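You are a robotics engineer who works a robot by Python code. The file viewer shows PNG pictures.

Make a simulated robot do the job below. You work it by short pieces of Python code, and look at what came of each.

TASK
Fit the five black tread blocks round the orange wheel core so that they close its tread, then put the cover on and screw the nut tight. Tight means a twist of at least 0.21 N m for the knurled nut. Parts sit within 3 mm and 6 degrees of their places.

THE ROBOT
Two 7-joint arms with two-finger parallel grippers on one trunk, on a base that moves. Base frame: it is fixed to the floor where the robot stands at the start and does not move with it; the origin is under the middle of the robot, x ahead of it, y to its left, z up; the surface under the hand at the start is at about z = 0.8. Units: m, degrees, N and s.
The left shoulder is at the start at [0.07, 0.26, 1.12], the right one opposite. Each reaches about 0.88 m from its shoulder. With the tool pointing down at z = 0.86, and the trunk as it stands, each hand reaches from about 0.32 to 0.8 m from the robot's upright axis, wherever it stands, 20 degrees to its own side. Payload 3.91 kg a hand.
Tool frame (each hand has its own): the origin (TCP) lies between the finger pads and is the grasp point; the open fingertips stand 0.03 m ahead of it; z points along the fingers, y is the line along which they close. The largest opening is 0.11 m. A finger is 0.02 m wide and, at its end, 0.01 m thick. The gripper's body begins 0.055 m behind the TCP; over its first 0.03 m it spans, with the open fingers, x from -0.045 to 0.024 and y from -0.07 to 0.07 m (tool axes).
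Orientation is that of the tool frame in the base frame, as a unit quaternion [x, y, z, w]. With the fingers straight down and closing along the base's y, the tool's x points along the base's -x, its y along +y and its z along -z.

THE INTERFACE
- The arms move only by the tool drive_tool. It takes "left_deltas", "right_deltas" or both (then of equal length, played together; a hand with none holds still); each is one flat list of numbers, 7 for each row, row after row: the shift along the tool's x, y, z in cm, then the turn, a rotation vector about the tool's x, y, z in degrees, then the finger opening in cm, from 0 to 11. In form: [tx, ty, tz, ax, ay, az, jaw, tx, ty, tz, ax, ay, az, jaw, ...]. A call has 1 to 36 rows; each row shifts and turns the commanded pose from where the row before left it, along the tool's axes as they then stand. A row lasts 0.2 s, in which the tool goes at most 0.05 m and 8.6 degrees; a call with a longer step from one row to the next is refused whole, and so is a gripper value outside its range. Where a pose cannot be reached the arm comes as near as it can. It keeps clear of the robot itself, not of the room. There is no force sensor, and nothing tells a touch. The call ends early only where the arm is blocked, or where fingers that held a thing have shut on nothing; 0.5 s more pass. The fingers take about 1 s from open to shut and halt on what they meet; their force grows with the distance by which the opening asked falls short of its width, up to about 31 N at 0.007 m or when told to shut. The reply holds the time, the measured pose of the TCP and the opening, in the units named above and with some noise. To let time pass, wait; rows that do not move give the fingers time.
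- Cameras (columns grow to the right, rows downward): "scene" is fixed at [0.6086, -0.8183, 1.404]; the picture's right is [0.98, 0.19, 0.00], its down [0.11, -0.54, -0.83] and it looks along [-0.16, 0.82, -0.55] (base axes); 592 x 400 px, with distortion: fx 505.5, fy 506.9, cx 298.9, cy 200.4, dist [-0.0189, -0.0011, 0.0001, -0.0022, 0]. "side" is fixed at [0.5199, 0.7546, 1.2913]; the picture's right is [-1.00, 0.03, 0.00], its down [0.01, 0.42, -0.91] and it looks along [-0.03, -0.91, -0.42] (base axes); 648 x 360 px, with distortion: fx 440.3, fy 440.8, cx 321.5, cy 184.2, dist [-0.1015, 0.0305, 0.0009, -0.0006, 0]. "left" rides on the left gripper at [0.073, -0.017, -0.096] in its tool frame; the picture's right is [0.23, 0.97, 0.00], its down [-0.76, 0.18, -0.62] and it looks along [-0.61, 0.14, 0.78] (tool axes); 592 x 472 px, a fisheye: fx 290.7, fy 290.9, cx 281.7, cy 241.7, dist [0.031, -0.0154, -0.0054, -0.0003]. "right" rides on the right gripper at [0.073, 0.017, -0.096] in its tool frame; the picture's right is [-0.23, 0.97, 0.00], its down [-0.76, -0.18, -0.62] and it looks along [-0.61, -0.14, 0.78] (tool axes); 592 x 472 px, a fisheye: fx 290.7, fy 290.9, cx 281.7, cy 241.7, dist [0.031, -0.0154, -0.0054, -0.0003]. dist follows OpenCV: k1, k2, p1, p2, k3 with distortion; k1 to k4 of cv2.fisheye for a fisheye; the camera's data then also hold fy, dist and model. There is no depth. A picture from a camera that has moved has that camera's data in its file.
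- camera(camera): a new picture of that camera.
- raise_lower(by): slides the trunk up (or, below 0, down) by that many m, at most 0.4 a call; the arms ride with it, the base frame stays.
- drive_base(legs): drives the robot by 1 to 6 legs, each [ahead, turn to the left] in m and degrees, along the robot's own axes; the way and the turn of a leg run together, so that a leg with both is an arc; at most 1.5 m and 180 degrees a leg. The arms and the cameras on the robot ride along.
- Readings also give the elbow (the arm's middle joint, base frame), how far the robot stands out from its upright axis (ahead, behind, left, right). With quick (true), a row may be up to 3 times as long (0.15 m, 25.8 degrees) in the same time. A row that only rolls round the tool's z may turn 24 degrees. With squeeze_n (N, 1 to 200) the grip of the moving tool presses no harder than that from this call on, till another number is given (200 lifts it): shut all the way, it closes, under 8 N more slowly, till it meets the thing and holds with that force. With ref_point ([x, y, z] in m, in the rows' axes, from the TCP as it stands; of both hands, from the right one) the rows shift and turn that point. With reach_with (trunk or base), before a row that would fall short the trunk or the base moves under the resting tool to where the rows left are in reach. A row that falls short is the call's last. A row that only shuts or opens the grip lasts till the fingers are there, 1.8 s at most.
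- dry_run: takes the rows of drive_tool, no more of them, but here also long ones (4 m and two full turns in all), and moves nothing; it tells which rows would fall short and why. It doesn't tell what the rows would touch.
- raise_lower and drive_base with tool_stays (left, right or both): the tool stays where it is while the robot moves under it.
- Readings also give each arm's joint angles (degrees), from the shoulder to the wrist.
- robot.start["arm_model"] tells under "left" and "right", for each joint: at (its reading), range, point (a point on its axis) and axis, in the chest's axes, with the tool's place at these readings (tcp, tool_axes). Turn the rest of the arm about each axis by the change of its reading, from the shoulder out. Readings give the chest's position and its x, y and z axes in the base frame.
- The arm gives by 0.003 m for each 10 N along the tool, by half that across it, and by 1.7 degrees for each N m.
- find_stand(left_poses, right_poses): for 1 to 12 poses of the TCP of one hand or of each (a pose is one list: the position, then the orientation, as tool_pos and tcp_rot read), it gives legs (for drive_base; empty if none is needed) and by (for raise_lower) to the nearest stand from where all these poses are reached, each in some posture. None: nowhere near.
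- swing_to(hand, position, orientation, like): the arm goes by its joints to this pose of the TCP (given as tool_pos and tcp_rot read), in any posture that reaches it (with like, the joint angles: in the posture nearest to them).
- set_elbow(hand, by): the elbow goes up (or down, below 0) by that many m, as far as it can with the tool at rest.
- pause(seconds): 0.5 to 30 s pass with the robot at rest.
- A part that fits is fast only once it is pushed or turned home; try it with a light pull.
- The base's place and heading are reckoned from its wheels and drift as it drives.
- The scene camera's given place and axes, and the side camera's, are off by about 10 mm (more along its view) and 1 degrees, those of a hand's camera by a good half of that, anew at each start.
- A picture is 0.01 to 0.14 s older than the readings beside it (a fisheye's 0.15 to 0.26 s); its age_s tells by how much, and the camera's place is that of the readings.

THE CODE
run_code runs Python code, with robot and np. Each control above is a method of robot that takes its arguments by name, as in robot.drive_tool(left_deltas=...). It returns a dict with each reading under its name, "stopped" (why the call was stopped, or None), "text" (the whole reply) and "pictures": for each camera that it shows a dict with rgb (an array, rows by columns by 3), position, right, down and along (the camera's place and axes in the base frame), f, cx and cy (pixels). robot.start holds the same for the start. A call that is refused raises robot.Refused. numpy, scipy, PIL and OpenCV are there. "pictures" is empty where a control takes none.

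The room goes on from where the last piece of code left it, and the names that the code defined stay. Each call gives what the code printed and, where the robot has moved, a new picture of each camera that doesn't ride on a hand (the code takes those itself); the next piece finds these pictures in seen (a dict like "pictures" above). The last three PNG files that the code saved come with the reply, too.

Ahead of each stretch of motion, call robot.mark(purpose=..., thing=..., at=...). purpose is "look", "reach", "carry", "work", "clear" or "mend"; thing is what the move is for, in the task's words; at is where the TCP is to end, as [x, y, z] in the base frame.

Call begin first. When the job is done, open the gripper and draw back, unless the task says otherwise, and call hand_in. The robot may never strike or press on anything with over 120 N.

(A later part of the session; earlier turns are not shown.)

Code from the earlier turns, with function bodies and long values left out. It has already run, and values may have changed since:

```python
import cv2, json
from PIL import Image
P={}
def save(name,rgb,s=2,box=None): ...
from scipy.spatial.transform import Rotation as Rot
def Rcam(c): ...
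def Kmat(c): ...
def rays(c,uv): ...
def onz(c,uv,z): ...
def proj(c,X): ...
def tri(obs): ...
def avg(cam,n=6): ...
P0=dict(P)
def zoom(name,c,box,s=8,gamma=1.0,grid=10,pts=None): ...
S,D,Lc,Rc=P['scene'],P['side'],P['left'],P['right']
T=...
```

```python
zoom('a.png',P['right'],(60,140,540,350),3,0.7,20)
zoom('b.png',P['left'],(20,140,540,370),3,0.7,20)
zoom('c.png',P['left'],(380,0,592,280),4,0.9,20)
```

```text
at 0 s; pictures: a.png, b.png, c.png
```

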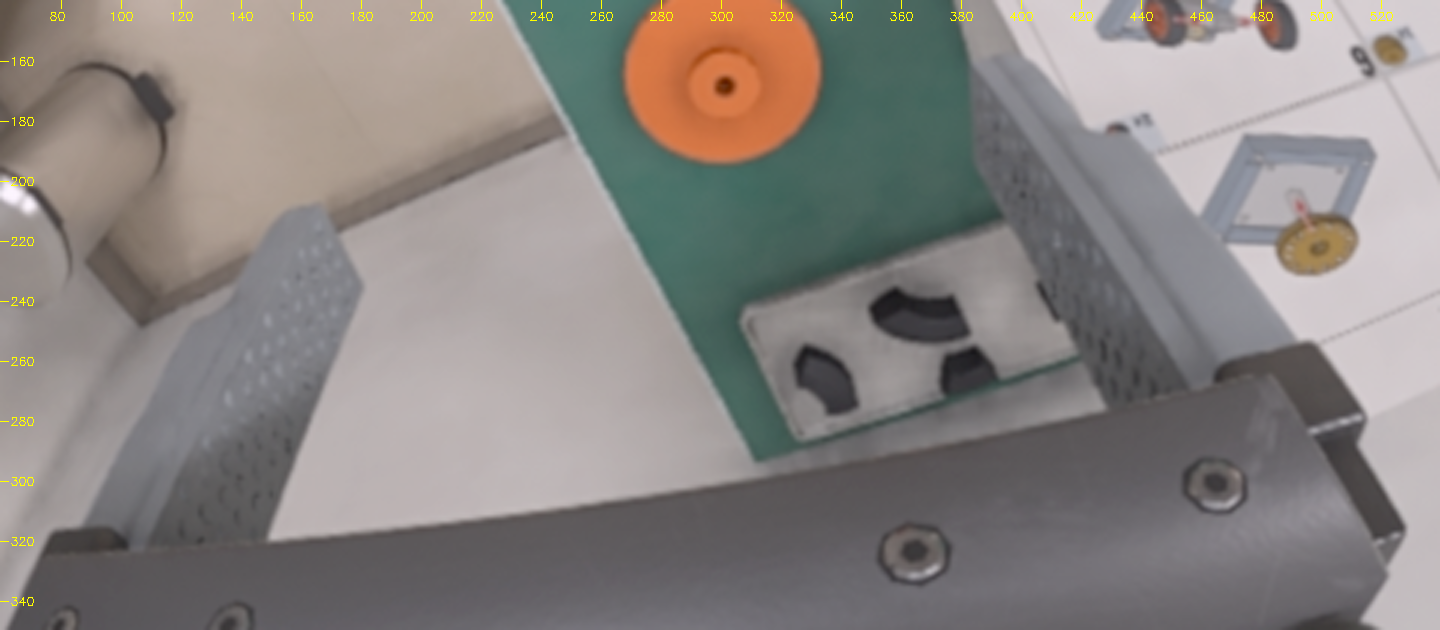

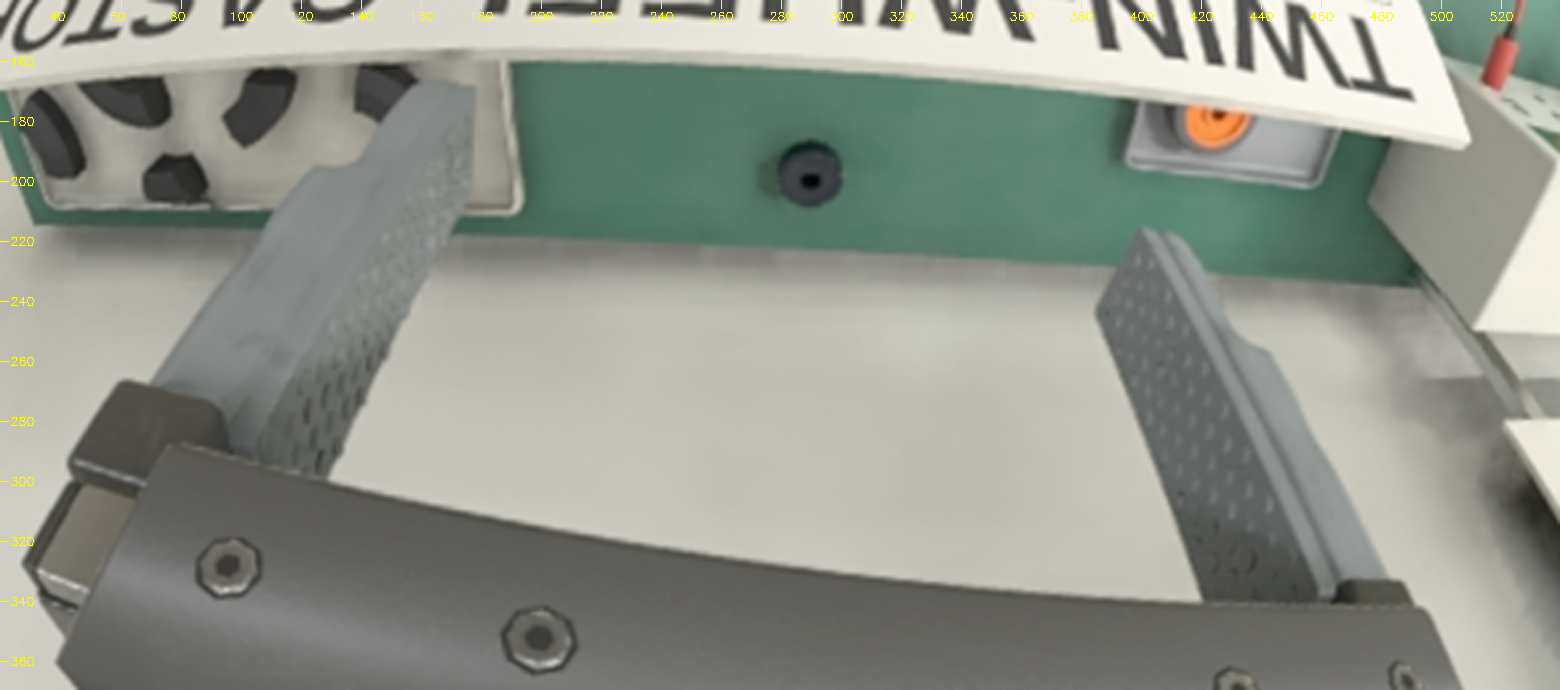

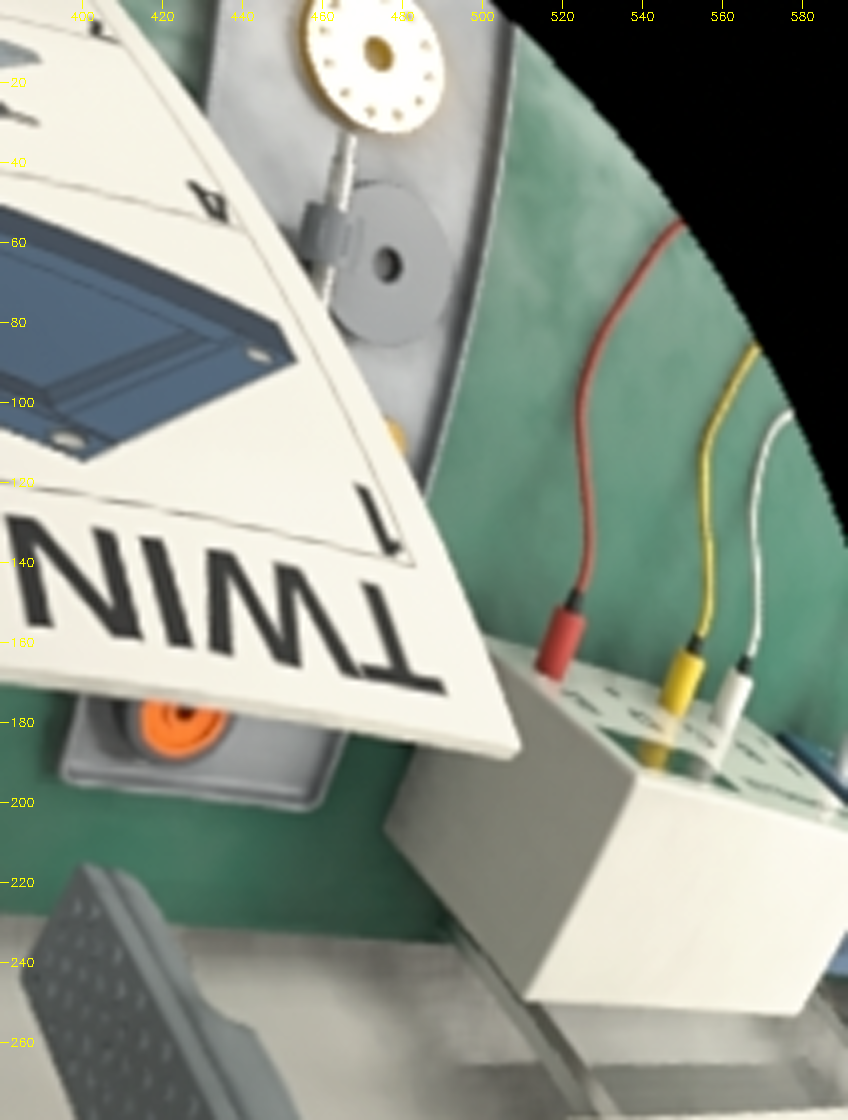

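```python
from scipy.optimize import least_squares
def readavg(n=10):
    L=[robot.camera(camera='scene') for i in range(n)]
    o=dict(L[-1]); o.pop('pictures')
    for k in o:
        if k in('stopped','text'): continue
        A=np.array([l[k] for l in L],float)
        if 'rot' in k: A=A*np.sign(A@A[0])[:,None]
        o[k]=A.mean(0)
    return o
r0=readavg(); print({k:v for k,v in r0.items() if k!='text'})
def tool(r,h): return np.array(r[h+'_tool_pos']),Rot.from_quat(r[h+'_tcp_rot']).as_matrix()
def tp(r,h,x): p,R=tool(r,h); return p+R@np.array(x)
CAMS=['scene','side','left','right']
for k in CAMS: P0[k]['name']=k
def corr(c,x):
    R=Rcam(c); U,_,V=np.linalg.svd(R); R=U@V
    o=dict(c); o['position']=c['position']+R@x[:3]; R2=R@Rot.from_rotvec(x[3:6]).as_matrix()
    o['right'],o['down'],o['along']=R2.T; return o
known=[(Rc,tp(r0,'right',(.01,-.055,.03)),(166.5,207),1.5),(Rc,tp(r0,'right',(-.01,-.055,.03)),(181,235),1.5),(Rc,tp(r0,'right',(.01,.055,.03)),(383,160),1.5),(Rc,tp(r0,'right',(-.01,.055,.03)),(384,193),1.5),
(Lc,tp(r0,'left',(.01,-.055,.03)),(177.5,168.5),1.5),(Lc,tp(r0,'left',(-.01,-.055,.03)),(176.5,201),1.5),(Lc,tp(r0,'left',(.01,.055,.03)),(400,215),1.5),(Lc,tp(r0,'left',(-.01,.055,.03)),(384.3,243.5),1.5),
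(S,tp(r0,'right',(0,-.063,.03)),(227.3,179),1),(S,tp(r0,'right',(0,.055,.03)),(254.7,131.6),.6),(S,tp(r0,'left',(0,-.063,.03)),(374.7,77.8),.7),
(D,tp(r0,'left',(0,.063,.03)),(256.3,176),.8),(D,tp(r0,'left',(.01,-.055,.03)),(270.3,145.2),.7),(D,tp(r0,'right',(0,.063,.03)),(340.3,82),.8)]
T.pop('stand foot',None)
T['stand foot']=[(S,(279.7,267)),(Rc,(364,92.3))]
T['stand top +y']=[(S,(358,46.5)),(Lc,(509.5,186)),(D,(287.5,193))]
T['stand top -y']=[(S,(384,136)),(D,(271,121.5))]
T['nut']=[(S,(426,174)),(D,(184,313)),(Lc,(289.7,199.5))]
T['table +-'].append((Lc,(31,214)))
T['scr1']=[(S,(271,161.5)),(D,(398.3,300.6))]
T['scr2']=[(S,(273,144)),(D,(418,336.5))]
T['scr3']=[(S,(238,143)),(D,(469,327.5))]
T['gold']=[(S,(289.3,128)),(Lc,(474,12.7))]
T['owheel']=[(S,(388.5,131.7)),(Lc,(425.7,177.7))]
T['boxtop']=[(S,(404.5,76)),(Lc,(510.5,249.5))]
T['boxbot']=[(S,(399.3,116.3)),(Lc,(475,206.5))]
T['sbase']=[(S,(389.5,272)),(D,(249.3,219.8))]
names=list(T)
X0=np.array([tri(T[n])[0] for n in names])
def res(x):
    C={k:x[6*i:6*i+6] for i,k in enumerate(CAMS)}; X=x[24:].reshape(-1,3); o=[]
    for k in CAMS:
        s=1 if k in('scene','side') else .55
        o+=list(C[k][:3]/(.007*s))+list(C[k][3:]/np.radians(.7*s))
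    cc={k:corr(P0[k],C[k]) for k in CAMS}
    for c,Xw,uv,s in known: o+=list((proj(cc[c['name']],Xw)[0]-uv)/s)
    for n,Xw in zip(names,X):
        for c,uv in T[n]: o+=list((proj(cc[c['name']],Xw)[0]-uv)/.7)
    return np.array(o)
sol=least_squares(res,np.r_[np.zeros(24),X0.ravel()],loss='soft_l1',x_scale=.01)
CAL={k:sol.x[6*i:6*i+6] for i,k in enumerate(CAMS)}
for k in CAMS: print(k,CAL[k][:3],np.degrees(CAL[k][3:]))
LM=dict(zip(names,sol.x[24:].reshape(-1,3)))
for n in names: print(n,LM[n],[np.round(proj(corr(c,CAL[c['name']]),LM[n])[0]-uv,1).tolist() for c,uv in T[n]])
print([np.round(proj(corr(c,CAL[c['name']]),Xw)[0]-uv,1).tolist() for c,Xw,uv,s in known])
```

```text
Traceback (most recent call last):
  File "code7", line 12, in <module>
    r0=readavg(); print({k:v for k,v in r0.items() if k!='text'})
  File "code7", line 8, in readavg
    A=np.array([l[k] for l in L],float)
ValueError: could not convert string to float: ''
at 0 s; pictures: none, as the robot has not moved
```

```python
r=robot.camera(camera='right'); print({k:v for k,v in r.items() if k!='pictures'})
r=robot.camera(camera='right'); print({k:v for k,v in r.items() if k!='pictures'})
print([m for m in dir(robot) if not m.startswith('_')])
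```

```text
{'stopped': None, 'text': 'taken', 'taken': ''}
{'stopped': None, 'text': 'taken', 'taken': ''}
['Refused', 'start']
at 0 s; pictures: none, as the robot has not moved
```

```python
from scipy.optimize import least_squares
r0=robot.start
def tool(r,h): return np.array(r[h+'_tool_pos']),Rot.from_quat(r[h+'_tcp_rot']).as_matrix()
def tp(r,h,x): p,R=tool(r,h); return p+R@np.array(x)
for h in ['left','right']:
    p,R=tool(r0,h)
    for i in range(3):
        c=robot.camera(camera=h)['pictures'][h]
        print(h,c['position'],R.T@(c['position']-p),(R.T@Rcam(c)).T.ravel())
CAMS=['scene','side','left','right']
for k in CAMS: P0[k]['name']=k
def corr(c,x):
    R=Rcam(c); U,_,V=np.linalg.svd(R); R=U@V
    o=dict(c); o['position']=c['position']+R@x[:3]; R2=R@Rot.from_rotvec(x[3:6]).as_matrix()
    o['right'],o['down'],o['along']=R2.T; return o
known=[(Rc,tp(r0,'right',(.01,-.055,.03)),(166.5,207),1.5),(Rc,tp(r0,'right',(-.01,-.055,.03)),(181,235),1.5),(Rc,tp(r0,'right',(.01,.055,.03)),(383,160),1.5),(Rc,tp(r0,'right',(-.01,.055,.03)),(384,193),1.5),
(Lc,tp(r0,'left',(.01,-.055,.03)),(177.5,168.5),1.5),(Lc,tp(r0,'left',(-.01,-.055,.03)),(176.5,201),1.5),(Lc,tp(r0,'left',(.01,.055,.03)),(400,215),1.5),(Lc,tp(r0,'left',(-.01,.055,.03)),(384.3,243.5),1.5),
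(S,tp(r0,'right',(0,-.063,.03)),(227.3,179),1),(S,tp(r0,'right',(0,.055,.03)),(254.7,131.6),.6),(S,tp(r0,'left',(0,-.063,.03)),(374.7,77.8),.7),
(D,tp(r0,'left',(0,.063,.03)),(256.3,176),.8),(D,tp(r0,'left',(.01,-.055,.03)),(270.3,145.2),.7),(D,tp(r0,'right',(0,.063,.03)),(340.3,82),.8)]
T['stand foot']=[(S,(279.7,267)),(Rc,(364,92.3))]
T['stand top +y']=[(S,(358,46.5)),(Lc,(509.5,186)),(D,(287.5,193))]
T['stand top -y']=[(S,(384,136)),(D,(271,121.5))]
T['nut']=[(S,(426,174)),(D,(184,313)),(Lc,(289.7,199.5))]
T['table +-'].append((Lc,(31,214)))
T['scr1']=[(S,(271,161.5)),(D,(398.3,300.6))]
T['scr2']=[(S,(273,144)),(D,(418,336.5))]
T['scr3']=[(S,(238,143)),(D,(469,327.5))]
T['gold']=[(S,(289.3,128)),(Lc,(474,12.7))]
T['owheel']=[(S,(388.5,131.7)),(Lc,(425.7,177.7))]
T['boxtop']=[(S,(404.5,76)),(Lc,(510.5,249.5))]
T['boxbot']=[(S,(399.3,116.3)),(Lc,(475,206.5))]
T['sbase']=[(S,(389.5,272)),(D,(249.3,219.8))]
names=list(T)
X0=np.array([tri(T[n])[0] for n in names])
def res(x):
    C={k:x[6*i:6*i+6] for i,k in enumerate(CAMS)}; X=x[24:].reshape(-1,3); o=[]
    for k in CAMS:
        s=1 if k in('scene','side') else .55
        o+=list(C[k][:3]/(.007*s))+list(C[k][3:]/np.radians(.7*s))
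    cc={k:corr(P0[k],C[k]) for k in CAMS}
    for c,Xw,uv,s in known: o+=list((proj(cc[c['name']],Xw)[0]-uv)/s)
    for n,Xw in zip(names,X):
        for c,uv in T[n]: o+=list((proj(cc[c['name']],Xw)[0]-uv)/.7)
    return np.array(o)
sol=least_squares(res,np.r_[np.zeros(24),X0.ravel()],loss='soft_l1',x_scale=.01)
CAL={k:sol.x[6*i:6*i+6] for i,k in enumerate(CAMS)}
for k in CAMS: print(k,CAL[k][:3],np.degrees(CAL[k][3:]))
LM=dict(zip(names,sol.x[24:].reshape(-1,3)))
for n in names: print(n,LM[n],[np.round(proj(corr(c,CAL[c['name']]),LM[n])[0]-uv,1).tolist() for c,uv in T[n]])
print([np.round(proj(corr(c,CAL[c['name']]),Xw)[0]-uv,1).tolist() for c,Xw,uv,s in known])
```

```text
left [0.5127 0.1426 1.192 ] [ 0.0738 -0.0183 -0.0969] [ 0.2276  0.9738 -0.001  -0.761   0.1773 -0.6242 -0.6076  0.1428  0.7813]
left [0.5127 0.1426 1.192 ] [ 0.0738 -0.0183 -0.0969] [ 0.2276  0.9738 -0.001  -0.761   0.1773 -0.6242 -0.6076  0.1428  0.7813]
left [0.5127 0.1426 1.192 ] [ 0.0738 -0.0183 -0.0969] [ 0.2276  0.9738 -0.001  -0.761   0.1773 -0.6242 -0.6076  0.1428  0.7813]
right [ 0.3714 -0.2667  1.2226] [ 0.0736  0.017  -0.0955] [-0.2286  0.9735  0.0003 -0.7622 -0.1788 -0.6221 -0.6056 -0.1423  0.7829]
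right [ 0.3714 -0.2667  1.2226] [ 0.0736  0.017  -0.0955] [-0.2286  0.9735  0.0003 -0.7622 -0.1788 -0.6221 -0.6056 -0.1423  0.7829]
right [ 0.3714 -0.2667  1.2226] [ 0.0736  0.017  -0.0955] [-0.2286  0.9735  0.0003 -0.7622 -0.1788 -0.6221 -0.6056 -0.1423  0.7829]
scene [-0.0002 -0.0012  0.0107] [-0.6435  1.0241 -0.8513]
side [ 0.0023 -0.0038 -0.0019] [ 0.0559 -0.0877 -0.258 ]
left [-0.0034 -0.003   0.0087] [ 0.133   0.0466 -0.216 ]
right [0.0039 0.0021 0.0029] [-0.0248  0.2136  0.2172]
stud top [ 0.3787 -0.2051  0.866 ] [[0.0, 0.2], [0.2, -0.2], [0.1, 0.0]]
mat -- [ 0.3286 -0.2768  0.8011] [[0.1, 0.1], [-0.3, -0.1], [-0.0, -0.3]]
mat +- [ 0.451  -0.255   0.8016] [[-0.0, 0.1], [0.0, -0.1], [0.1, 0.0]]
mat ++ [ 0.4289 -0.1335  0.8019] [[-0.1, -0.1], [-0.2, 0.1], [-0.1, 0.0]]
mat -+ [ 0.3072 -0.1561  0.8024] [[0.0, 0.0], [0.0, -0.0]]
cover hole [ 0.5579 -0.2752  0.8183] [[-0.0, 0.0], [0.0, 0.0]]
table -- [ 0.3147 -0.4072  0.7976] [[0.5, -0.1], [0.0, 0.5], [-0.7, -0.3]]
table +- [ 0.8649 -0.3093  0.7962] [[-0.4, 0.0], [-0.0, 0.4], [-0.3, 0.4], [0.1, 0.3]]
stand foot [ 0.4638 -0.1641  0.8072] [[-0.6, 0.2], [0.3, 0.4]]
nut [0.7211 0.1997 0.8148] [[-0.1, -0.1], [-0.3, -0.0], [-0.0, -0.2]]
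stand top -y [ 0.6131 -0.0957  1.0441] [[-0.9, 0.0], [-11.1, -0.1]]
stand top +y [0.5407 0.2754 1.0641] [[0.5, -0.1], [-0.1, 0.2], [1.8, 0.1]]
tray -- [ 0.7119 -0.2959  0.809 ] [[0.4, 0.0], [0.8, -0.1], [0.1, -0.2]]
tray +- [ 0.8354 -0.2754  0.8105] [[0.2, 0.1], [0.6, -0.1], [0.4, -0.1]]
tray -+ [0.6546 0.0364 0.81  ] [[-0.4, 0.0], [-0.4, -0.0]]
tray ++ [0.7769 0.0577 0.8116] [[0.1, -0.0], [0.1, 0.0]]
scr1 [0.3691 0.1765 0.8144] [[-0.0, -0.0], [-0.0, 0.0]]
scr2 [0.3545 0.2606 0.8143] [[0.0, 0.0], [0.0, -0.0]]
scr3 [0.2703 0.2458 0.8146] [[0.0, 0.0], [0.0, -0.0]]
gold [0.3756 0.3633 0.81  ] [[0.5, 0.2], [0.2, -0.3]]
owheel [0.6303 0.3842 0.8194] [[0.3, -0.1], [0.0, -0.2]]
boxtop [0.6548 0.5206 0.9199] [[0.0, -0.0], [-0.0, -0.0]]
boxbot [0.655  0.5209 0.8023] [[-0.5, 0.2], [-0.0, 0.3]]
sbase [ 0.6539 -0.1301  0.8016] [[-0.1, 0.0], [-0.1, -0.0]]
[[0.5, -1.2], [1.3, 0.3], [-1.4, -0.7], [-0.4, 2.2], [0.6, -2.0], [-0.0, 2.2], [-0.1, -1.2], [-0.5, 0.2], [0.5, -1.1], [-0.2, 0.2], [0.1, -0.6], [-0.3, -0.2], [0.0, 0.1], [-0.1, -0.1]]
at 0 s; pictures: none, as the robot has not moved
```

```python
Sc,Dc,Lcc,Rcc=[corr(P0[k],CAL[k]) for k in CAMS]
th=np.arctan2(-0.3093+0.4072,0.8649-0.3147); print('table angle',np.degrees(th))
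ev=np.array([np.cos(th),np.sin(th),0]); eu=np.array([-np.sin(th),np.cos(th),0])
def vu(X): X=np.atleast_2d(X); return np.c_[X@ev,X@eu,X[:,2]]
st=onz(Sc,[(384,136)],1.064); print('stand top',st,vu(st),vu(LM['stand top +y']),vu(LM['stand foot']),vu(LM['sbase']),'table',vu(LM['table +-']),vu(LM['table --']),'nut',vu(LM['nut']))
print('tray',vu([LM[k] for k in ['tray --','tray +-','tray -+','tray ++']]))
def circ(c,r,z,n=72,a0=0,a1=360):
    a=np.radians(np.linspace(a0,a1,n)); return np.c_[c[0]+r*np.cos(a),c[1]+r*np.sin(a),np.full(n,z)]
C0=np.array([0.3787,-0.2051])
print('hub centre',tri([(Sc,(224.3,270.3)),(Dc,(365.3,196.5)),(Rcc,(325.8,37.6))]))
print('rim centre',tri([(Sc,(224.5,275.3)),(Dc,(365,200)),(Rcc,(324.5,38.3))]))
for z in (0.818,0.82,0.822):
    print(z,np.linalg.norm(onz(Rcc,[(303,38),(348.6,38),(325,15.8),(326,59.5)],z)[:,:2]-C0,axis=1),np.linalg.norm(onz(Sc,[(207,271.5),(241.6,270),(226,258.2),(224,283.3)],z)[:,:2]-C0,axis=1))
for z in (0.808,0.81,0.812):
    print(z,np.linalg.norm(onz(Rcc,[(286,38),(363.3,38),(323.5,2),(326,74.5)],z)[:,:2]-C0,axis=1),np.linalg.norm(onz(Sc,[(194,277),(255,274),(229,255),(222,296.5)],z)[:,:2]-C0,axis=1))
ribs=onz(Rcc,[(305,12),(338.5,10.5),(355,54.5),(334.5,69.5),(297.5,54.7)],0.818)[:,:2]-C0
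print(np.degrees(np.arctan2(ribs[:,1],ribs[:,0])),np.linalg.norm(ribs,axis=1))
ribs=onz(Sc,[(198,274.6),(208,258.3),(246,260),(250,273.3),(225.3,288.6)],0.818)[:,:2]-C0
print(np.degrees(np.arctan2(ribs[:,1],ribs[:,0])),np.linalg.norm(ribs,axis=1))
def rect(c,ctr,z,half=0.07,s=5000,gamma=1.0):
    # top view: up = +x, left = +y
    n=int(2*half*s); g=(np.arange(n)+.5)/s-half
    X=np.stack([ctr[0]-g[:,None]+0*g[None,:],ctr[1]-g[None,:]+0*g[:,None],np.full((n,n),z)],-1).reshape(-1,3)
    uv=proj(c,X).reshape(n,n,2).astype(np.float32)
    im=cv2.remap(c['rgb'],uv[...,0],uv[...,1],cv2.INTER_CUBIC)
    return (255*(im/255.)**gamma).astype(np.uint8)
Image.fromarray(np.hstack([rect(Rcc,C0,0.82),rect(Sc,C0,0.82)])).save('a.png')
def stretch(c,lo,hi):
    o=dict(c); o['rgb']=(np.clip((c['rgb'].astype(float)-lo)/(hi-lo),0,1)*255).astype(np.uint8); return o
zoom('b.png',stretch(Sc,0,70),(420,270,495,350),14,0.8,5)
zoom('c.png',stretch(Sc,0,70),(410,210,460,275),14,0.8,5)
```

```text
table angle 10.089346393645338
stand top [[ 0.614  -0.1353  1.064 ]] [[ 0.5808 -0.2408  1.064 ]] [[0.5805 0.1764 1.0641]] [[ 0.4279 -0.2428  0.8072]] [[ 0.621  -0.2426  0.8016]] table [[ 0.7973 -0.456   0.7962]] [[ 0.2385 -0.456   0.7976]] nut [[0.7449 0.0703 0.8148]]
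tray [[ 0.6491 -0.416   0.809 ]
 [ 0.7742 -0.4175  0.8105]
 [ 0.6509 -0.0788  0.81  ]
 [ 0.775  -0.0792  0.8116]]
hub centre (array([ 0.3786, -0.2056,  0.8206]), [0.0002, 0.0002, 0.0004])
rim centre (array([ 0.379 , -0.2064,  0.8104]), [0.0003, 0.0001, 0.0002])
0.818 [0.0296 0.0295 0.0303 0.0296] [0.0291 0.0288 0.0334 0.0289]
0.82 [0.0297 0.029  0.0301 0.0295] [0.0288 0.0289 0.0311 0.031 ]
0.822 [0.0299 0.0286 0.0299 0.0294] [0.0287 0.0291 0.0288 0.0331]
0.808 [0.051  0.0518 0.0508 0.0513] [0.0515 0.0511 0.0537 0.0488]
0.81 [0.051  0.0513 0.0506 0.0511] [0.0511 0.0511 0.0514 0.0508]
0.812 [0.051  0.0507 0.0503 0.0509] [0.0509 0.0512 0.0491 0.0528]
[-154.1759  146.1067   50.1919    3.6744  -69.0304] [0.0437 0.0417 0.0438 0.0445 0.0438]
[-157.3293  145.6594   51.907     5.5644  -70.4833] [0.0438 0.0458 0.0449 0.0435 0.0414]
at 0 s; pictures: a.png, b.png, c.png
```

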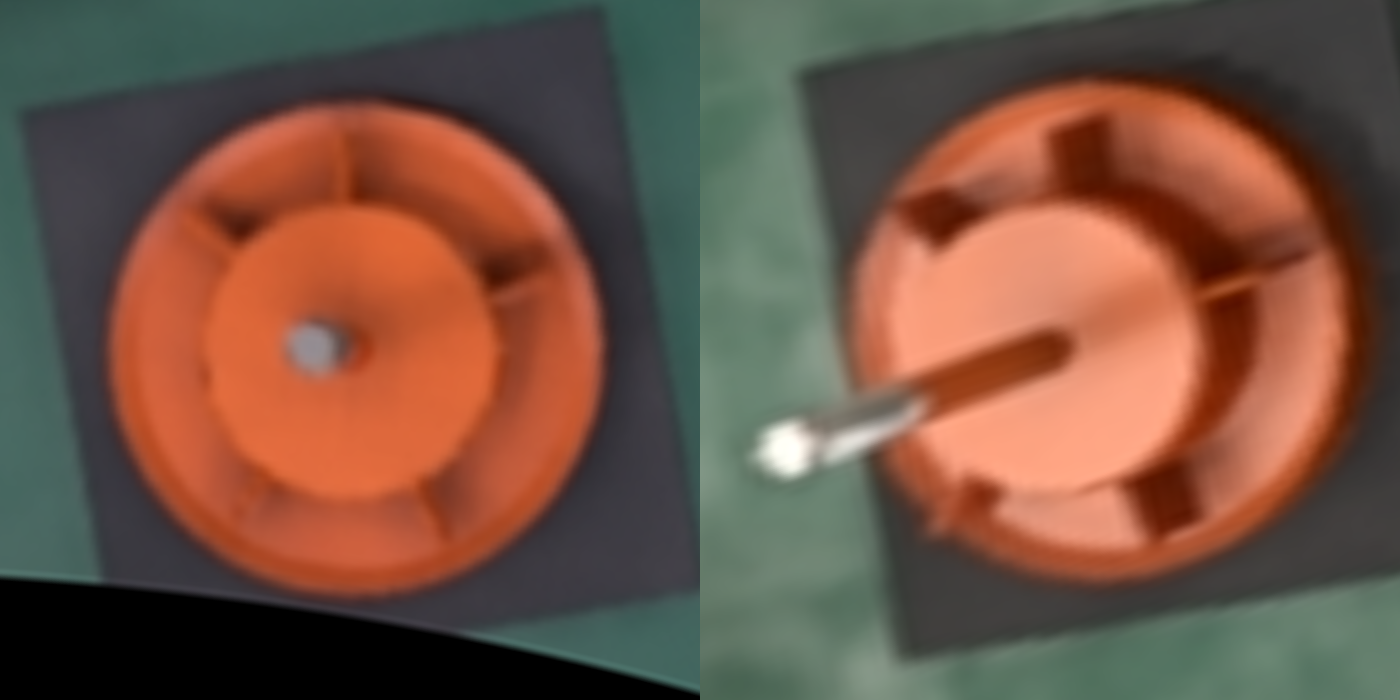

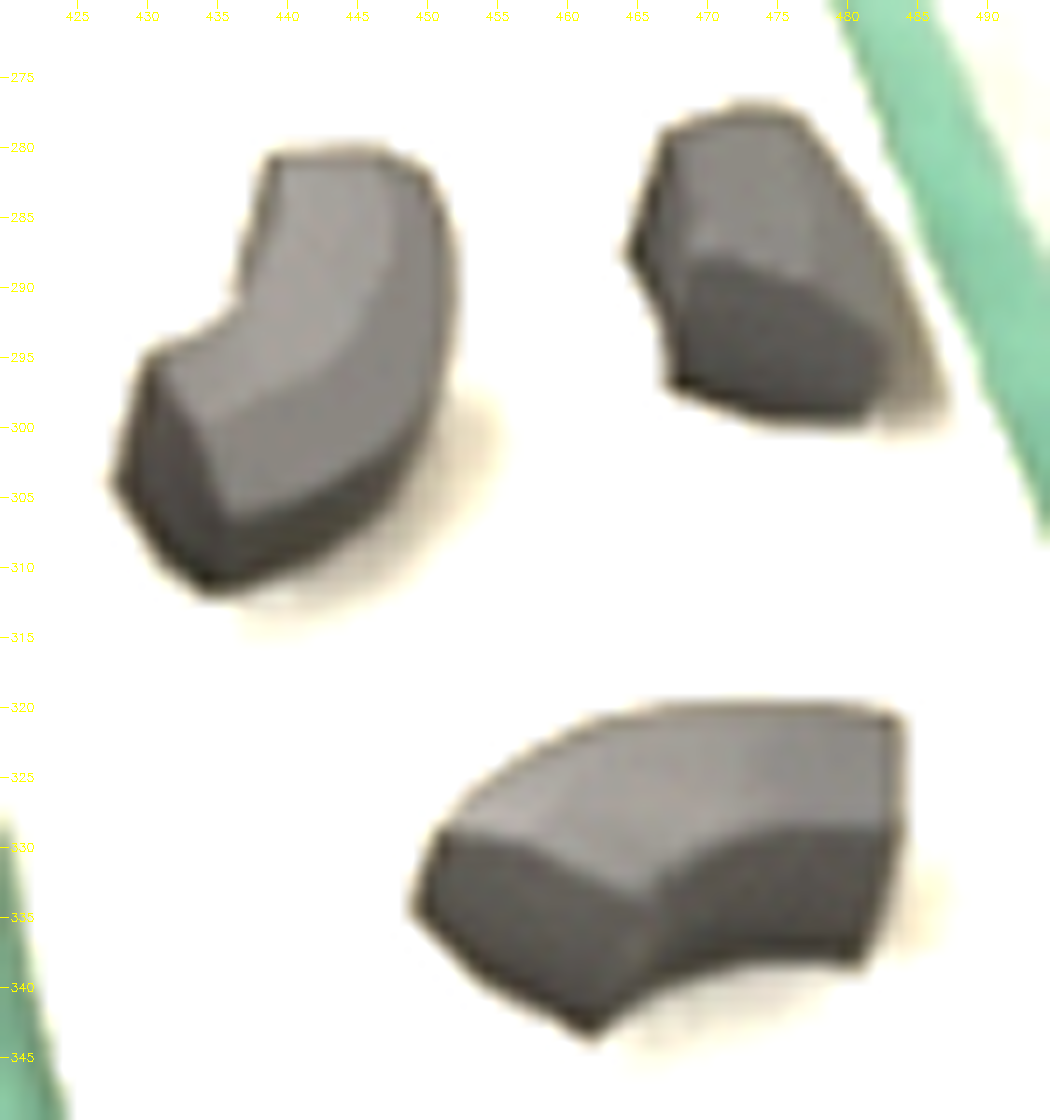

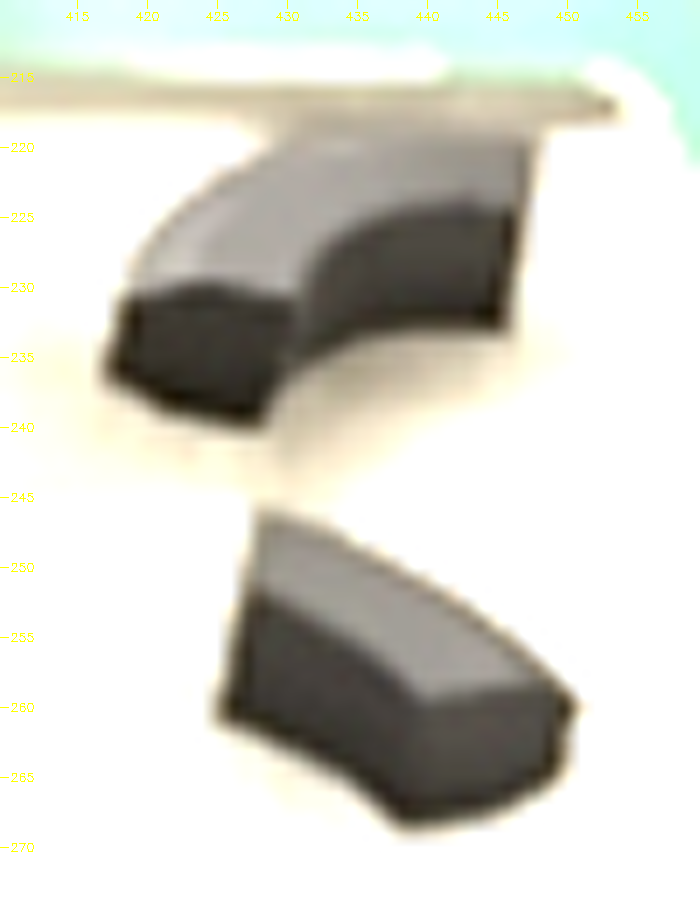

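```python
from scipy import ndimage as ndi
def blockmesh(b,sh,n=12):
    # b: x,y of mid point (on mid radius), phi (deg, outward dir), span (deg); sh: ri,ro,rc,H,hc,z0
    ri,ro,rc,H,hc,z0=sh; rm=(ri+ro)/2; ph=np.radians(b[2])
    c=np.array(b[:2])-rm*np.array([np.cos(ph),np.sin(ph)])
    prof=np.array([(ri,0),(rc,0),(ro,hc),(ro,H-hc),(rc,H),(ri,H)])
    a=ph+np.radians(np.linspace(-b[3]/2,b[3]/2,n+1))
    return np.stack([c[0]+np.cos(a)[:,None]*prof[None,:,0],c[1]+np.sin(a)[:,None]*prof[None,:,0],z0+0*a[:,None]+prof[None,:,1]],-1)
def sdist(c,V,pts,ss=8):
    uv=proj(c,V.reshape(-1,3)).reshape(V.shape[0],V.shape[1],2)
    lo=np.floor(np.minimum(pts.min(0),uv.reshape(-1,2).min(0)))-3; hi=np.ceil(np.maximum(pts.max(0),uv.reshape(-1,2).max(0)))+3
    m=np.zeros((int((hi[1]-lo[1])*ss),int((hi[0]-lo[0])*ss)),np.uint8)
    q=((uv-lo)*ss*16).round().astype(np.int32)
    for i in range(len(q)-1):
        cv2.fillConvexPoly(m,cv2.convexHull(q[i:i+2].reshape(-1,2)),1,8,4)
    d=cv2.distanceTransform(1-m,cv2.DIST_L2,5)-cv2.distanceTransform(m,cv2.DIST_L2,5)
    d=np.where(m>0,d+.5,d-.5)+.4
    p=(pts-lo)*ss
    return ndi.map_coordinates(d,[p[:,1],p[:,0]],order=1,mode='nearest')/ss
def contour(c,seed,half=30,thr=None,ss=4,step=3):
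    g=c['rgb'].astype(np.float32).mean(2); x,y=int(seed[0]),int(seed[1])
    x0,y0=max(0,x-half),max(0,y-half); w=g[y0:y+half,x0:x+half]
    w=cv2.resize(w,None,fx=ss,fy=ss,interpolation=cv2.INTER_CUBIC)
    lab,_=ndi.label(w<thr); l=lab[(y-y0)*ss,(x-x0)*ss]; assert l>0
    m=ndi.binary_fill_holes(lab==l).astype(np.uint8)
    k=max(cv2.findContours(m,cv2.RETR_EXTERNAL,cv2.CHAIN_APPROX_NONE)[0],key=len)[::step,0,:]
    return (k+.5)/ss-.5+[x0,y0]
g=Sc['rgb'].mean(2); print(g[325,468],g[310,470],g[345,470]); g=Dc['rgb'].mean(2); print(g[222,208],g[228,195]); g=Rcc['rgb'].mean(2); print(g[247,366],g[265,358])
seedS=[(432,223),(438,254),(443,290),(473,283),(468,325)]; seedD=[(203,244),(209,222),(213,204),(191,208),(207,191)]
OB=[[(Sc,contour(Sc,seedS[i],thr=68)),(Dc,contour(Dc,seedD[i],thr=66))] for i in range(5)]
OB[2].append((Rcc,contour(Rcc,(366,247),thr=58))); OB[4].append((Rcc,contour(Rcc,(335,265),thr=58)))
B0=np.array([[.718,.002,135,92],[.727,-.09,65,56],[.732,-.18,-15,84],[.782,-.155,15,45],[.767,-.25,120,72]])
sh0=np.array([.030,.055,.044,.020,.004,.803])
def resb(x):
    sh=sh0+x[:6]*.001; B=B0+x[6:].reshape(5,4)*[.001,.001,1,1]; o=[]
    for b,ob in zip(B,OB):
        V=blockmesh(b,sh)
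        for c,p in ob: o.append(sdist(c,V,p))
    o.append(x[:6]*np.array([1,.1,.3,.1,.3,.1]))
    return np.concatenate(o)
def gn(f,x,step=.3,it=12,fs=.5,verbose=False):
    x=np.array(x,float)
    for k in range(it):
        r=f(x); J=np.stack([(f(x+step*e)-f(x-step*e))/(2*step) for e in np.eye(len(x))],1)
        sc=fs*(4 if k<3 else 1)
        w=1/(1+(r/sc)**2)**.5
        A=J*w[:,None]; dx=-np.linalg.solve(A.T@A+1e-2*np.eye(len(x)),A.T@(r*w)); x+=dx
        if k>3 and np.abs(dx).max()<.03: break
    r=f(x); return x,np.median(np.abs(r))
x,e=gn(resb,np.zeros(26),it=15)
SH=sh0+x[:6]*.001; B=B0+x[6:].reshape(5,4)*[.001,.001,1,1]; print(e,SH); print(B); print(vu(np.c_[B[:,:2],np.zeros(5)]))
zoom('a.png',Sc,(405,205,495,350),8,0.6,10,np.vstack([proj(Sc,blockmesh(b,SH).reshape(-1,3)) for b in B]))
zoom('b.png',Dc,(175,175,245,265),10,0.6,10,np.vstack([proj(Dc,blockmesh(b,SH).reshape(-1,3)) for b in B]))
```

```text
38.666666666666664 128.0 75.0
35.0 125.0
35.0 124.0
0.762499988079071 [0.0302 0.0535 0.0447 0.0227 0.0043 0.8019]
[[  0.7233  -0.0011 137.0706 106.4782]
 [  0.7349  -0.0859  52.212   56.3109]
 [  0.7414  -0.1856 -22.317   78.7982]
 [  0.7969  -0.1542  22.387   48.0545]
 [  0.7747  -0.2475 117.8955  66.8903]]
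[[ 0.7119 -0.1278  0.    ]
 [ 0.7085 -0.2134  0.    ]
 [ 0.6974 -0.3126  0.    ]
 [ 0.7576 -0.2914  0.    ]
 [ 0.7193 -0.3793  0.    ]]
at 0 s; pictures: a.png, b.png
```

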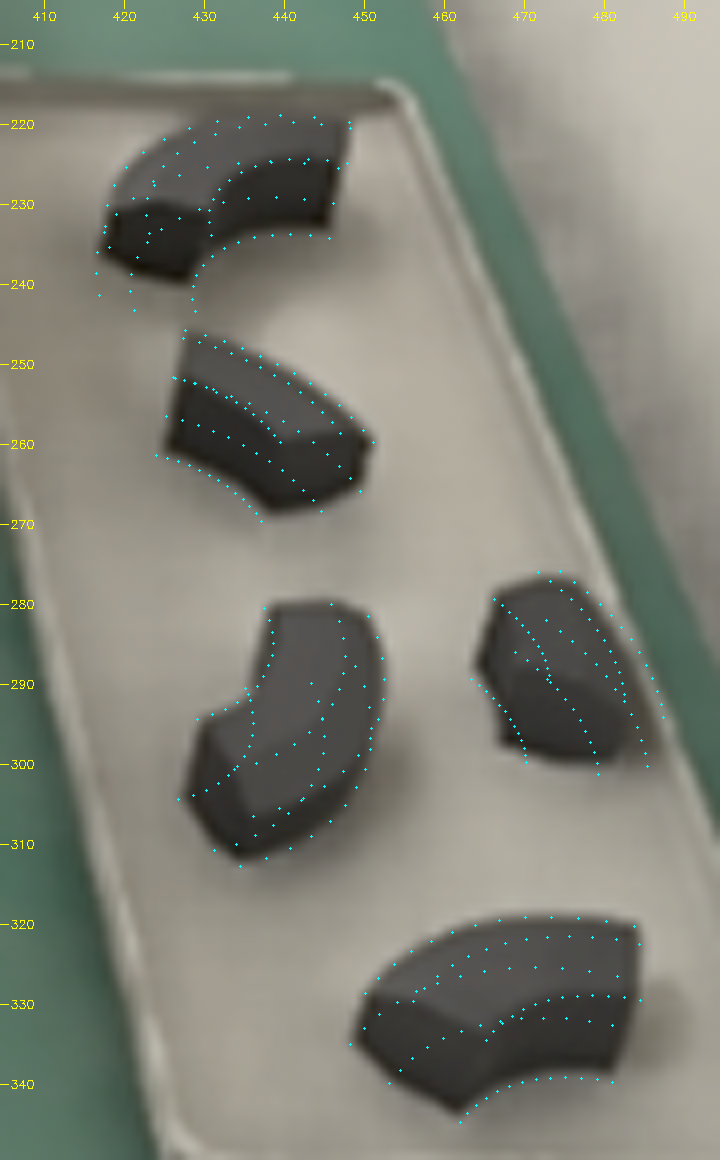

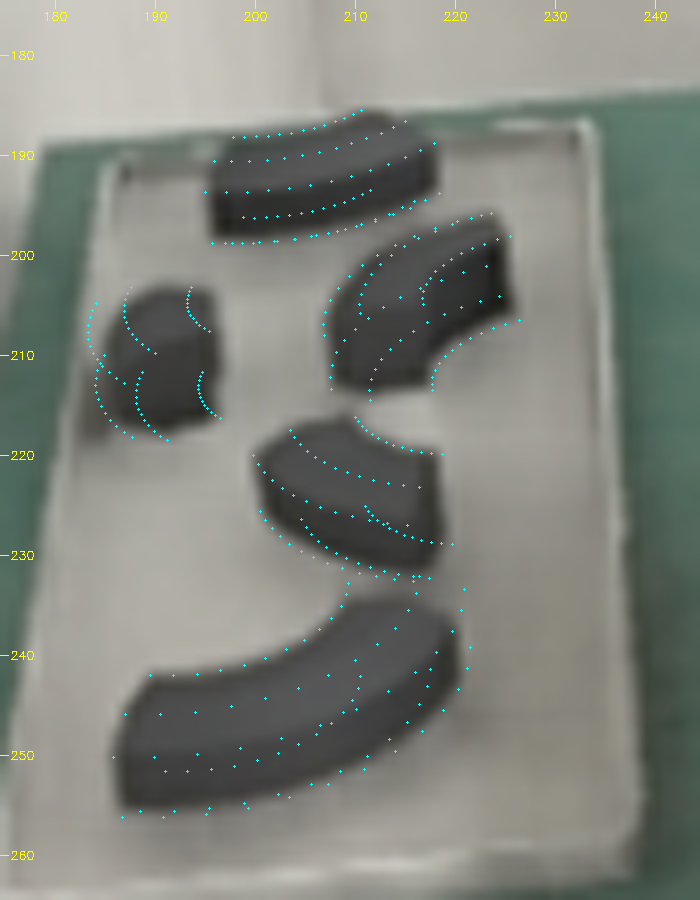

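```python
def outline(c,V,ss=8,step=1.0):
    uv=proj(c,V.reshape(-1,3)).reshape(V.shape[0],V.shape[1],2)
    lo=np.floor(uv.reshape(-1,2).min(0))-3; hi=np.ceil(uv.reshape(-1,2).max(0))+3
    m=np.zeros((int((hi[1]-lo[1])*ss),int((hi[0]-lo[0])*ss)),np.uint8)
    q=((uv-lo)*ss*16).round().astype(np.int32)
    for i in range(len(q)-1): cv2.fillConvexPoly(m,cv2.convexHull(q[i:i+2].reshape(-1,2)),1,8,4)
    k=max(cv2.findContours(m,cv2.RETR_EXTERNAL,cv2.CHAIN_APPROX_NONE)[0],key=len)[:,0,:].astype(float)
    t=np.roll(k,-6,0)-np.roll(k,6,0); t/=np.linalg.norm(t,axis=1)[:,None]+1e-9; n=np.c_[-t[:,1],t[:,0]]
    test=(k+3*n).round().astype(int)
    if m[test[:,1],test[:,0]].mean()>.5: n=-n
    s=max(1,int(ss*step)); return k[::s]/ss+lo,n[::s]
def snap(c,p,n,rng=2.5,g=None,minc=6):
    if g is None: g=c['rgb'].astype(np.float32).mean(2)
    t=np.arange(-rng,rng+.01,.125); Q=p[:,None,:]+n[:,None,:]*t[None,:,None]
    v=ndi.map_coordinates(g,[Q[...,1],Q[...,0]],order=3,mode='nearest'); d=np.gradient(v,.125,axis=1)
    i=d.argmax(1); ok=(i>0)&(i<len(t)-1)&(d.max(1)>minc)
    return (p+n*t[i][:,None])[ok]
B=np.array([[.7245,.001,130,93],[.7349,-.0859,52,54],[.7414,-.1856,-22,82],[.793,-.156,12,43],[.7747,-.2475,118,68]]); SH=np.array([.030,.053,.044,.021,.004,.803])
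cams=[[Sc,Dc],[Sc,Dc,Lcc],[Sc,Dc,Rcc],[Sc,Dc,Rcc,Lcc],[Sc,Dc,Rcc,Lcc]]
for rng in (2.5,1.5,1.2):
    OB=[[(c,snap(c,*outline(c,blockmesh(B[i],SH)),rng)) for c in cams[i]] for i in range(5)]
    B0,sh0=B.copy(),SH.copy()
    x,e=gn(resb,np.zeros(26),it=6,fs=.3)
    SH=sh0+x[:6]*.001; B=B0+x[6:].reshape(5,4)*[.001,.001,1,1]; print(e,SH); print(B)
print(vu(np.c_[B[:,:2],np.zeros(5)]),B[:,3].sum())
zoom('a.png',Sc,(405,205,495,350),8,0.6,10,np.vstack([proj(Sc,blockmesh(b,SH).reshape(-1,3)) for b in B]))
zoom('b.png',Sc,(470,280,592,400),8,0.6,10)
zoom('c.png',Sc,(0,150,300,400),4,0.7,20)
```

```text
0.13568616658449173 [0.03   0.0527 0.0435 0.0233 0.005  0.8024]
[[  0.7269   0.003  129.5978  94.1864]
 [  0.7356  -0.0856  53.8438  56.2678]
 [  0.7419  -0.1854 -21.9316  80.8037]
 [  0.7945  -0.1545  10.1187  44.1973]
 [  0.7746  -0.2464 117.7476  68.2449]]
0.13017480820417404 [0.0299 0.0526 0.0432 0.0232 0.005  0.8024]
[[  0.7269   0.0029 129.4057  94.356 ]
 [  0.7356  -0.0857  54.0697  56.7665]
 [  0.7419  -0.1854 -21.8255  81.0505]
 [  0.7945  -0.1545   9.8403  44.1435]
 [  0.7745  -0.2464 117.89    68.5758]]
0.1381235122680664 [0.0298 0.0525 0.0431 0.0232 0.0051 0.8024]
[[  0.7268   0.0029 129.5222  94.7751]
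 [  0.7356  -0.0856  54.1518  56.7906]
 [  0.7419  -0.1854 -21.9049  81.2874]
 [  0.7945  -0.1545   9.8545  44.2723]
 [  0.7745  -0.2464 117.7618  68.6596]]
[[ 0.7161 -0.1245  0.    ]
 [ 0.7092 -0.2132  0.    ]
 [ 0.698  -0.3125  0.    ]
 [ 0.7551 -0.2913  0.    ]
 [ 0.7194 -0.3783  0.    ]] 345.78503546600456
at 0 s; pictures: a.png, b.png, c.png
```

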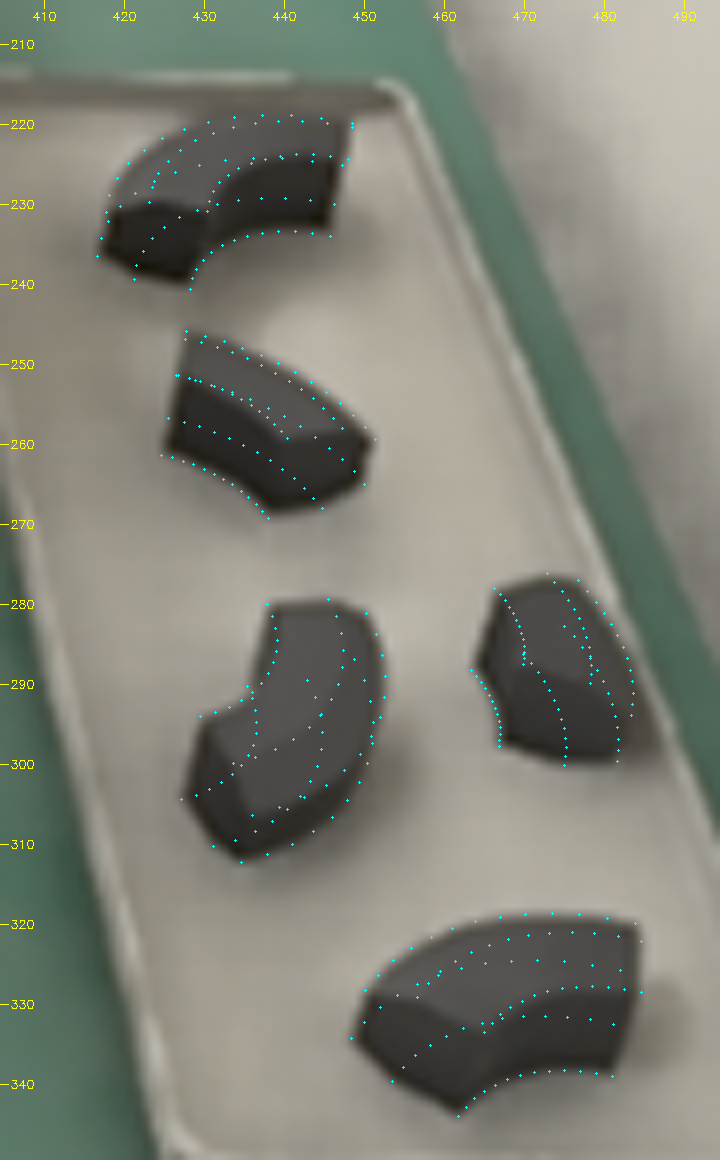

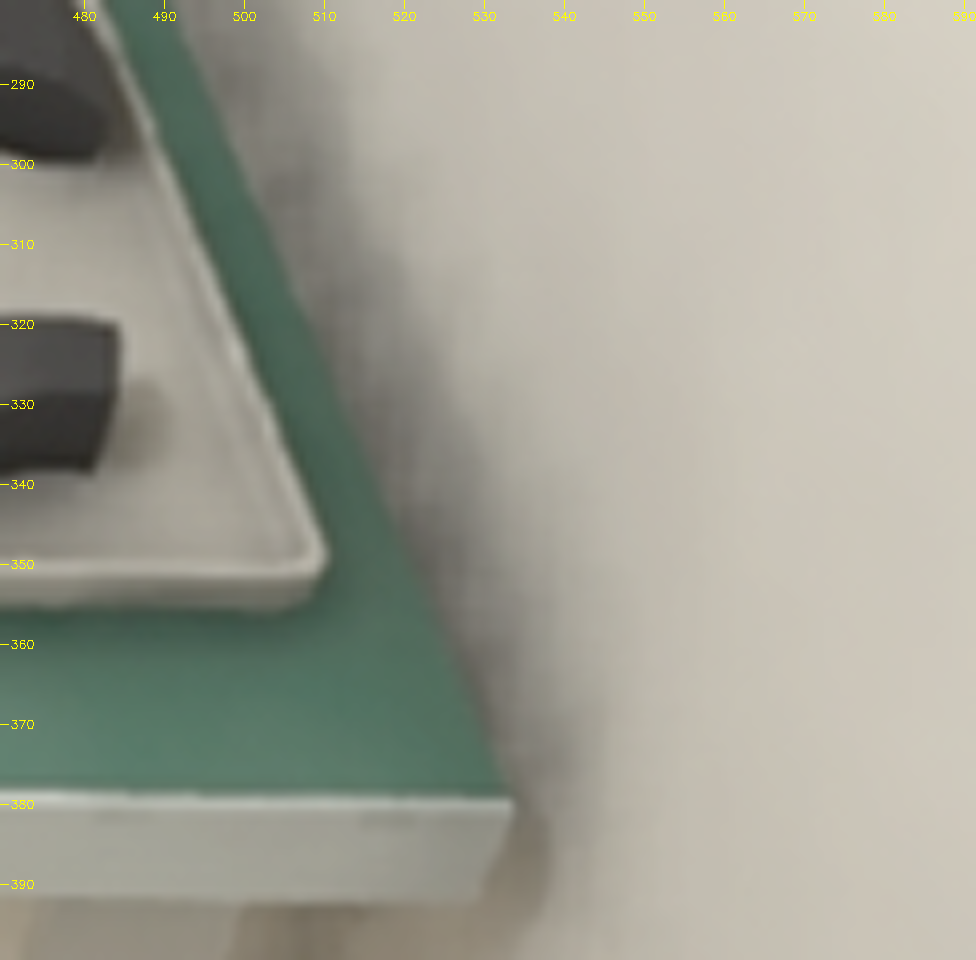

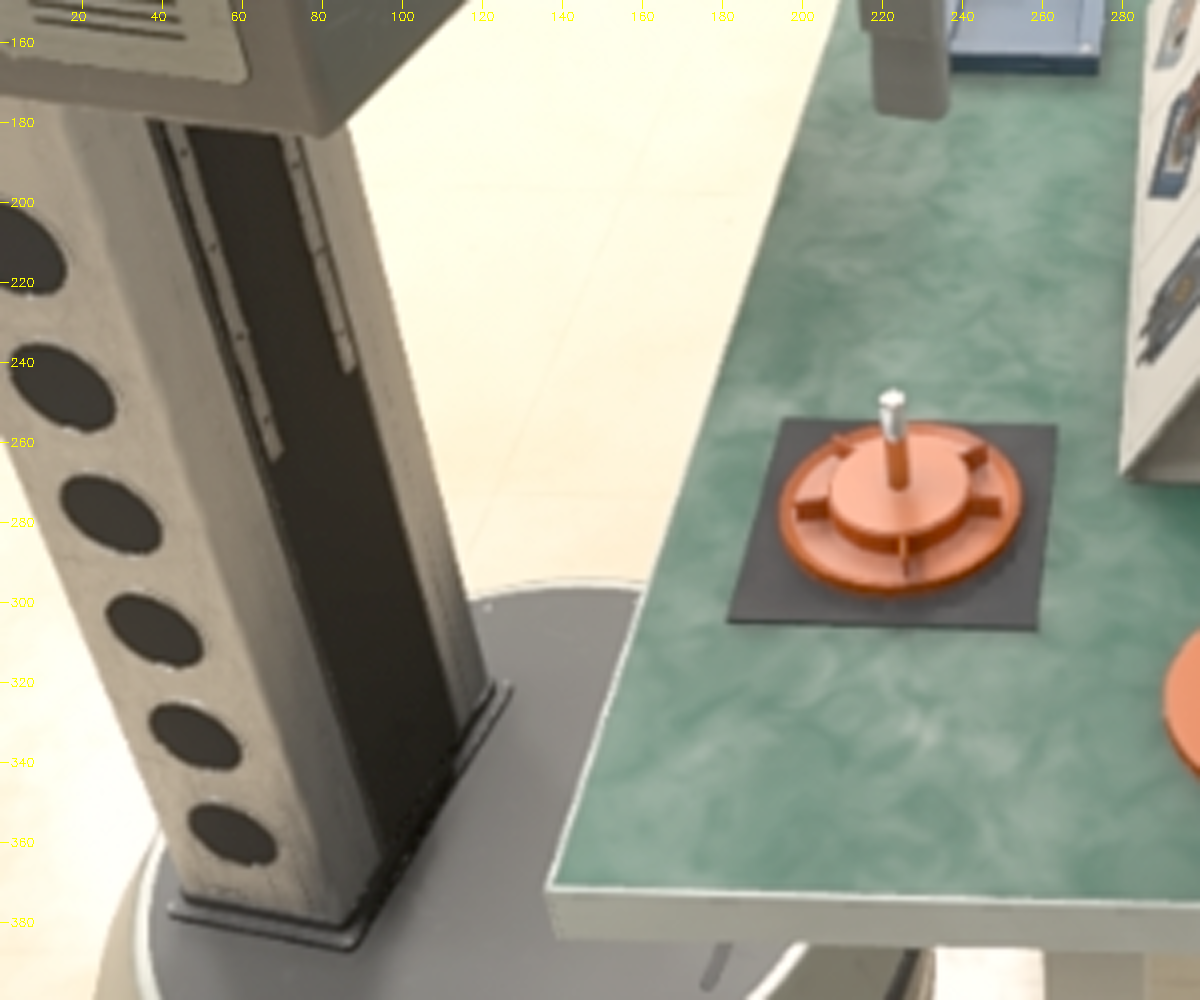

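```python
print('chest',tri([(Sc,(80,183)),(Dc,(477,156))]),tri([(Sc,(165,101)),(Dc,(552,232))]))
print('skirting floor',vu(onz(Rcc,[(110,238),(143,224),(170,211.5),(244,178)],0.0)))
zoom('a.png',Rcc,(80,165,260,260),7,0.8,10)
zoom('b.png',Lcc,(470,215,592,390),6,0.8,10)
zoom('c.png',Sc,(380,0,460,130),8,0.9,10)
AM=robot.start['arm_model']
def fk(h,q,chest=np.array([0,0,1.1204]),Rch=np.eye(3)):
    m=AM[h]; R=np.eye(3); t=np.zeros(3); pts=[]; ax=[]
    for i in range(7):
        p=np.array(m['point'][i]); a=np.array(m['axis'][i]); a/=np.linalg.norm(a)
        pts.append(R@p+t); ax.append(R@a)
        an=np.radians(q[i]-m['at'][i]); K=np.array([[0,-a[2],a[1]],[a[2],0,-a[0]],[-a[1],a[0],0]])
        Ri=np.eye(3)+np.sin(an)*K+(1-np.cos(an))*K@K
        t=t+R@(p-Ri@p); R=R@Ri
    p=R@np.array(m['tcp'])+t; Rt=R@np.array(m['tool_axes']).T
    return Rch@p+chest,Rch@Rt,np.array(pts)@Rch.T+chest,np.array(ax)@Rch.T
for h in ['left','right']:
    p,R,pts,ax=fk(h,np.zeros(7)); print(h,p,'\n',R,'\n',pts,'\n',ax)
p,R=tool(r0,'right')
def ontoolx(c,uv,x,p,R):
    d=rays(c,uv)@R; o=R.T@(c['position']-p); t=(x-o[0])/d[:,0]; return o+d*t[:,None]
print('rail',ontoolx(Rcc,[(483,265),(522,332),(75,324),(51,379),(513,347),(553,420),(32,450),(58,387)],0.024,p,R))
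print('finger',ontoolx(Rcc,[(383,160),(398,158),(420,182),(438,185),(490,253),(455,268),(497,254),(514,279),(528,316)],0.010,p,R))
```

```text
chest (array([ 0.1264, -0.1739,  0.9381]), [0.0013, 0.0013]) (array([0.1282, 0.1741, 0.9403]), [0.0007, 0.0007])
skirting floor [[ 0.7879 -1.6321  0.    ]
 [ 0.8029 -1.3554  0.    ]
 [ 0.8052 -1.1586  0.    ]
 [ 0.8016 -0.7173  0.    ]]
left [0.07   0.26   0.2425] 
 [[-1.     -0.0001  0.0002]
 [-0.0001  1.     -0.0001]
 [-0.0002 -0.0001 -1.    ]] 
 [[0.0698 0.1879 1.1205]
 [0.0698 0.2602 1.1205]
 [0.0698 0.2603 1.007 ]
 [0.1009 0.2601 0.7421]
 [0.07   0.2601 0.5101]
 [0.0699 0.2602 0.4325]
 [0.0699 0.2601 0.3775]] 
 [[ 0.     -1.      0.0001]
 [ 1.      0.      0.0003]
 [-0.0003  0.0001  1.    ]
 [ 0.0001 -1.      0.0001]
 [ 1.      0.0001  0.0002]
 [ 0.0001 -1.      0.0001]
 [-0.0002  0.0001  1.    ]]
right [ 0.0699 -0.2603  0.2425] 
 [[-1.     -0.0001  0.0003]
 [-0.0001  1.     -0.0002]
 [-0.0003 -0.0002 -1.    ]] 
 [[ 0.0698 -0.1877  1.1205]
 [ 0.0698 -0.2601  1.1205]
 [ 0.0698 -0.2601  1.007 ]
 [ 0.1008 -0.2602  0.7422]
 [ 0.0698 -0.2604  0.5101]
 [ 0.0699 -0.2604  0.4325]
 [ 0.0699 -0.2603  0.3775]] 
 [[ 0.     -1.      0.0001]
 [-1.      0.0001 -0.0002]
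 [ 0.0002 -0.0002 -1.    ]
 [ 0.     -1.      0.0003]
 [-1.     -0.     -0.0002]
 [-0.     -1.      0.0002]
 [ 0.0003 -0.0002 -1.    ]]
rail [[ 0.024   0.0535 -0.057 ]
 [ 0.024   0.0533 -0.0748]
 [ 0.024  -0.0514 -0.0562]
 [ 0.024  -0.0512 -0.0747]
 [ 0.024   0.05   -0.077 ]
 [ 0.024   0.0521 -0.0926]
 [ 0.024  -0.0495 -0.0954]
 [ 0.024  -0.0467 -0.0766]]
finger [[ 0.01    0.0554  0.029 ]
 [ 0.01    0.0628  0.0285]
 [ 0.01    0.0634  0.0036]
 [ 0.01    0.0695 -0.0009]
 [ 0.01    0.0686 -0.0416]
 [ 0.01    0.0551 -0.044 ]
 [ 0.01    0.0706 -0.0427]
 [ 0.01    0.0704 -0.053 ]
 [ 0.01    0.0677 -0.0652]]
at 0 s; pictures: a.png, b.png, c.png
```

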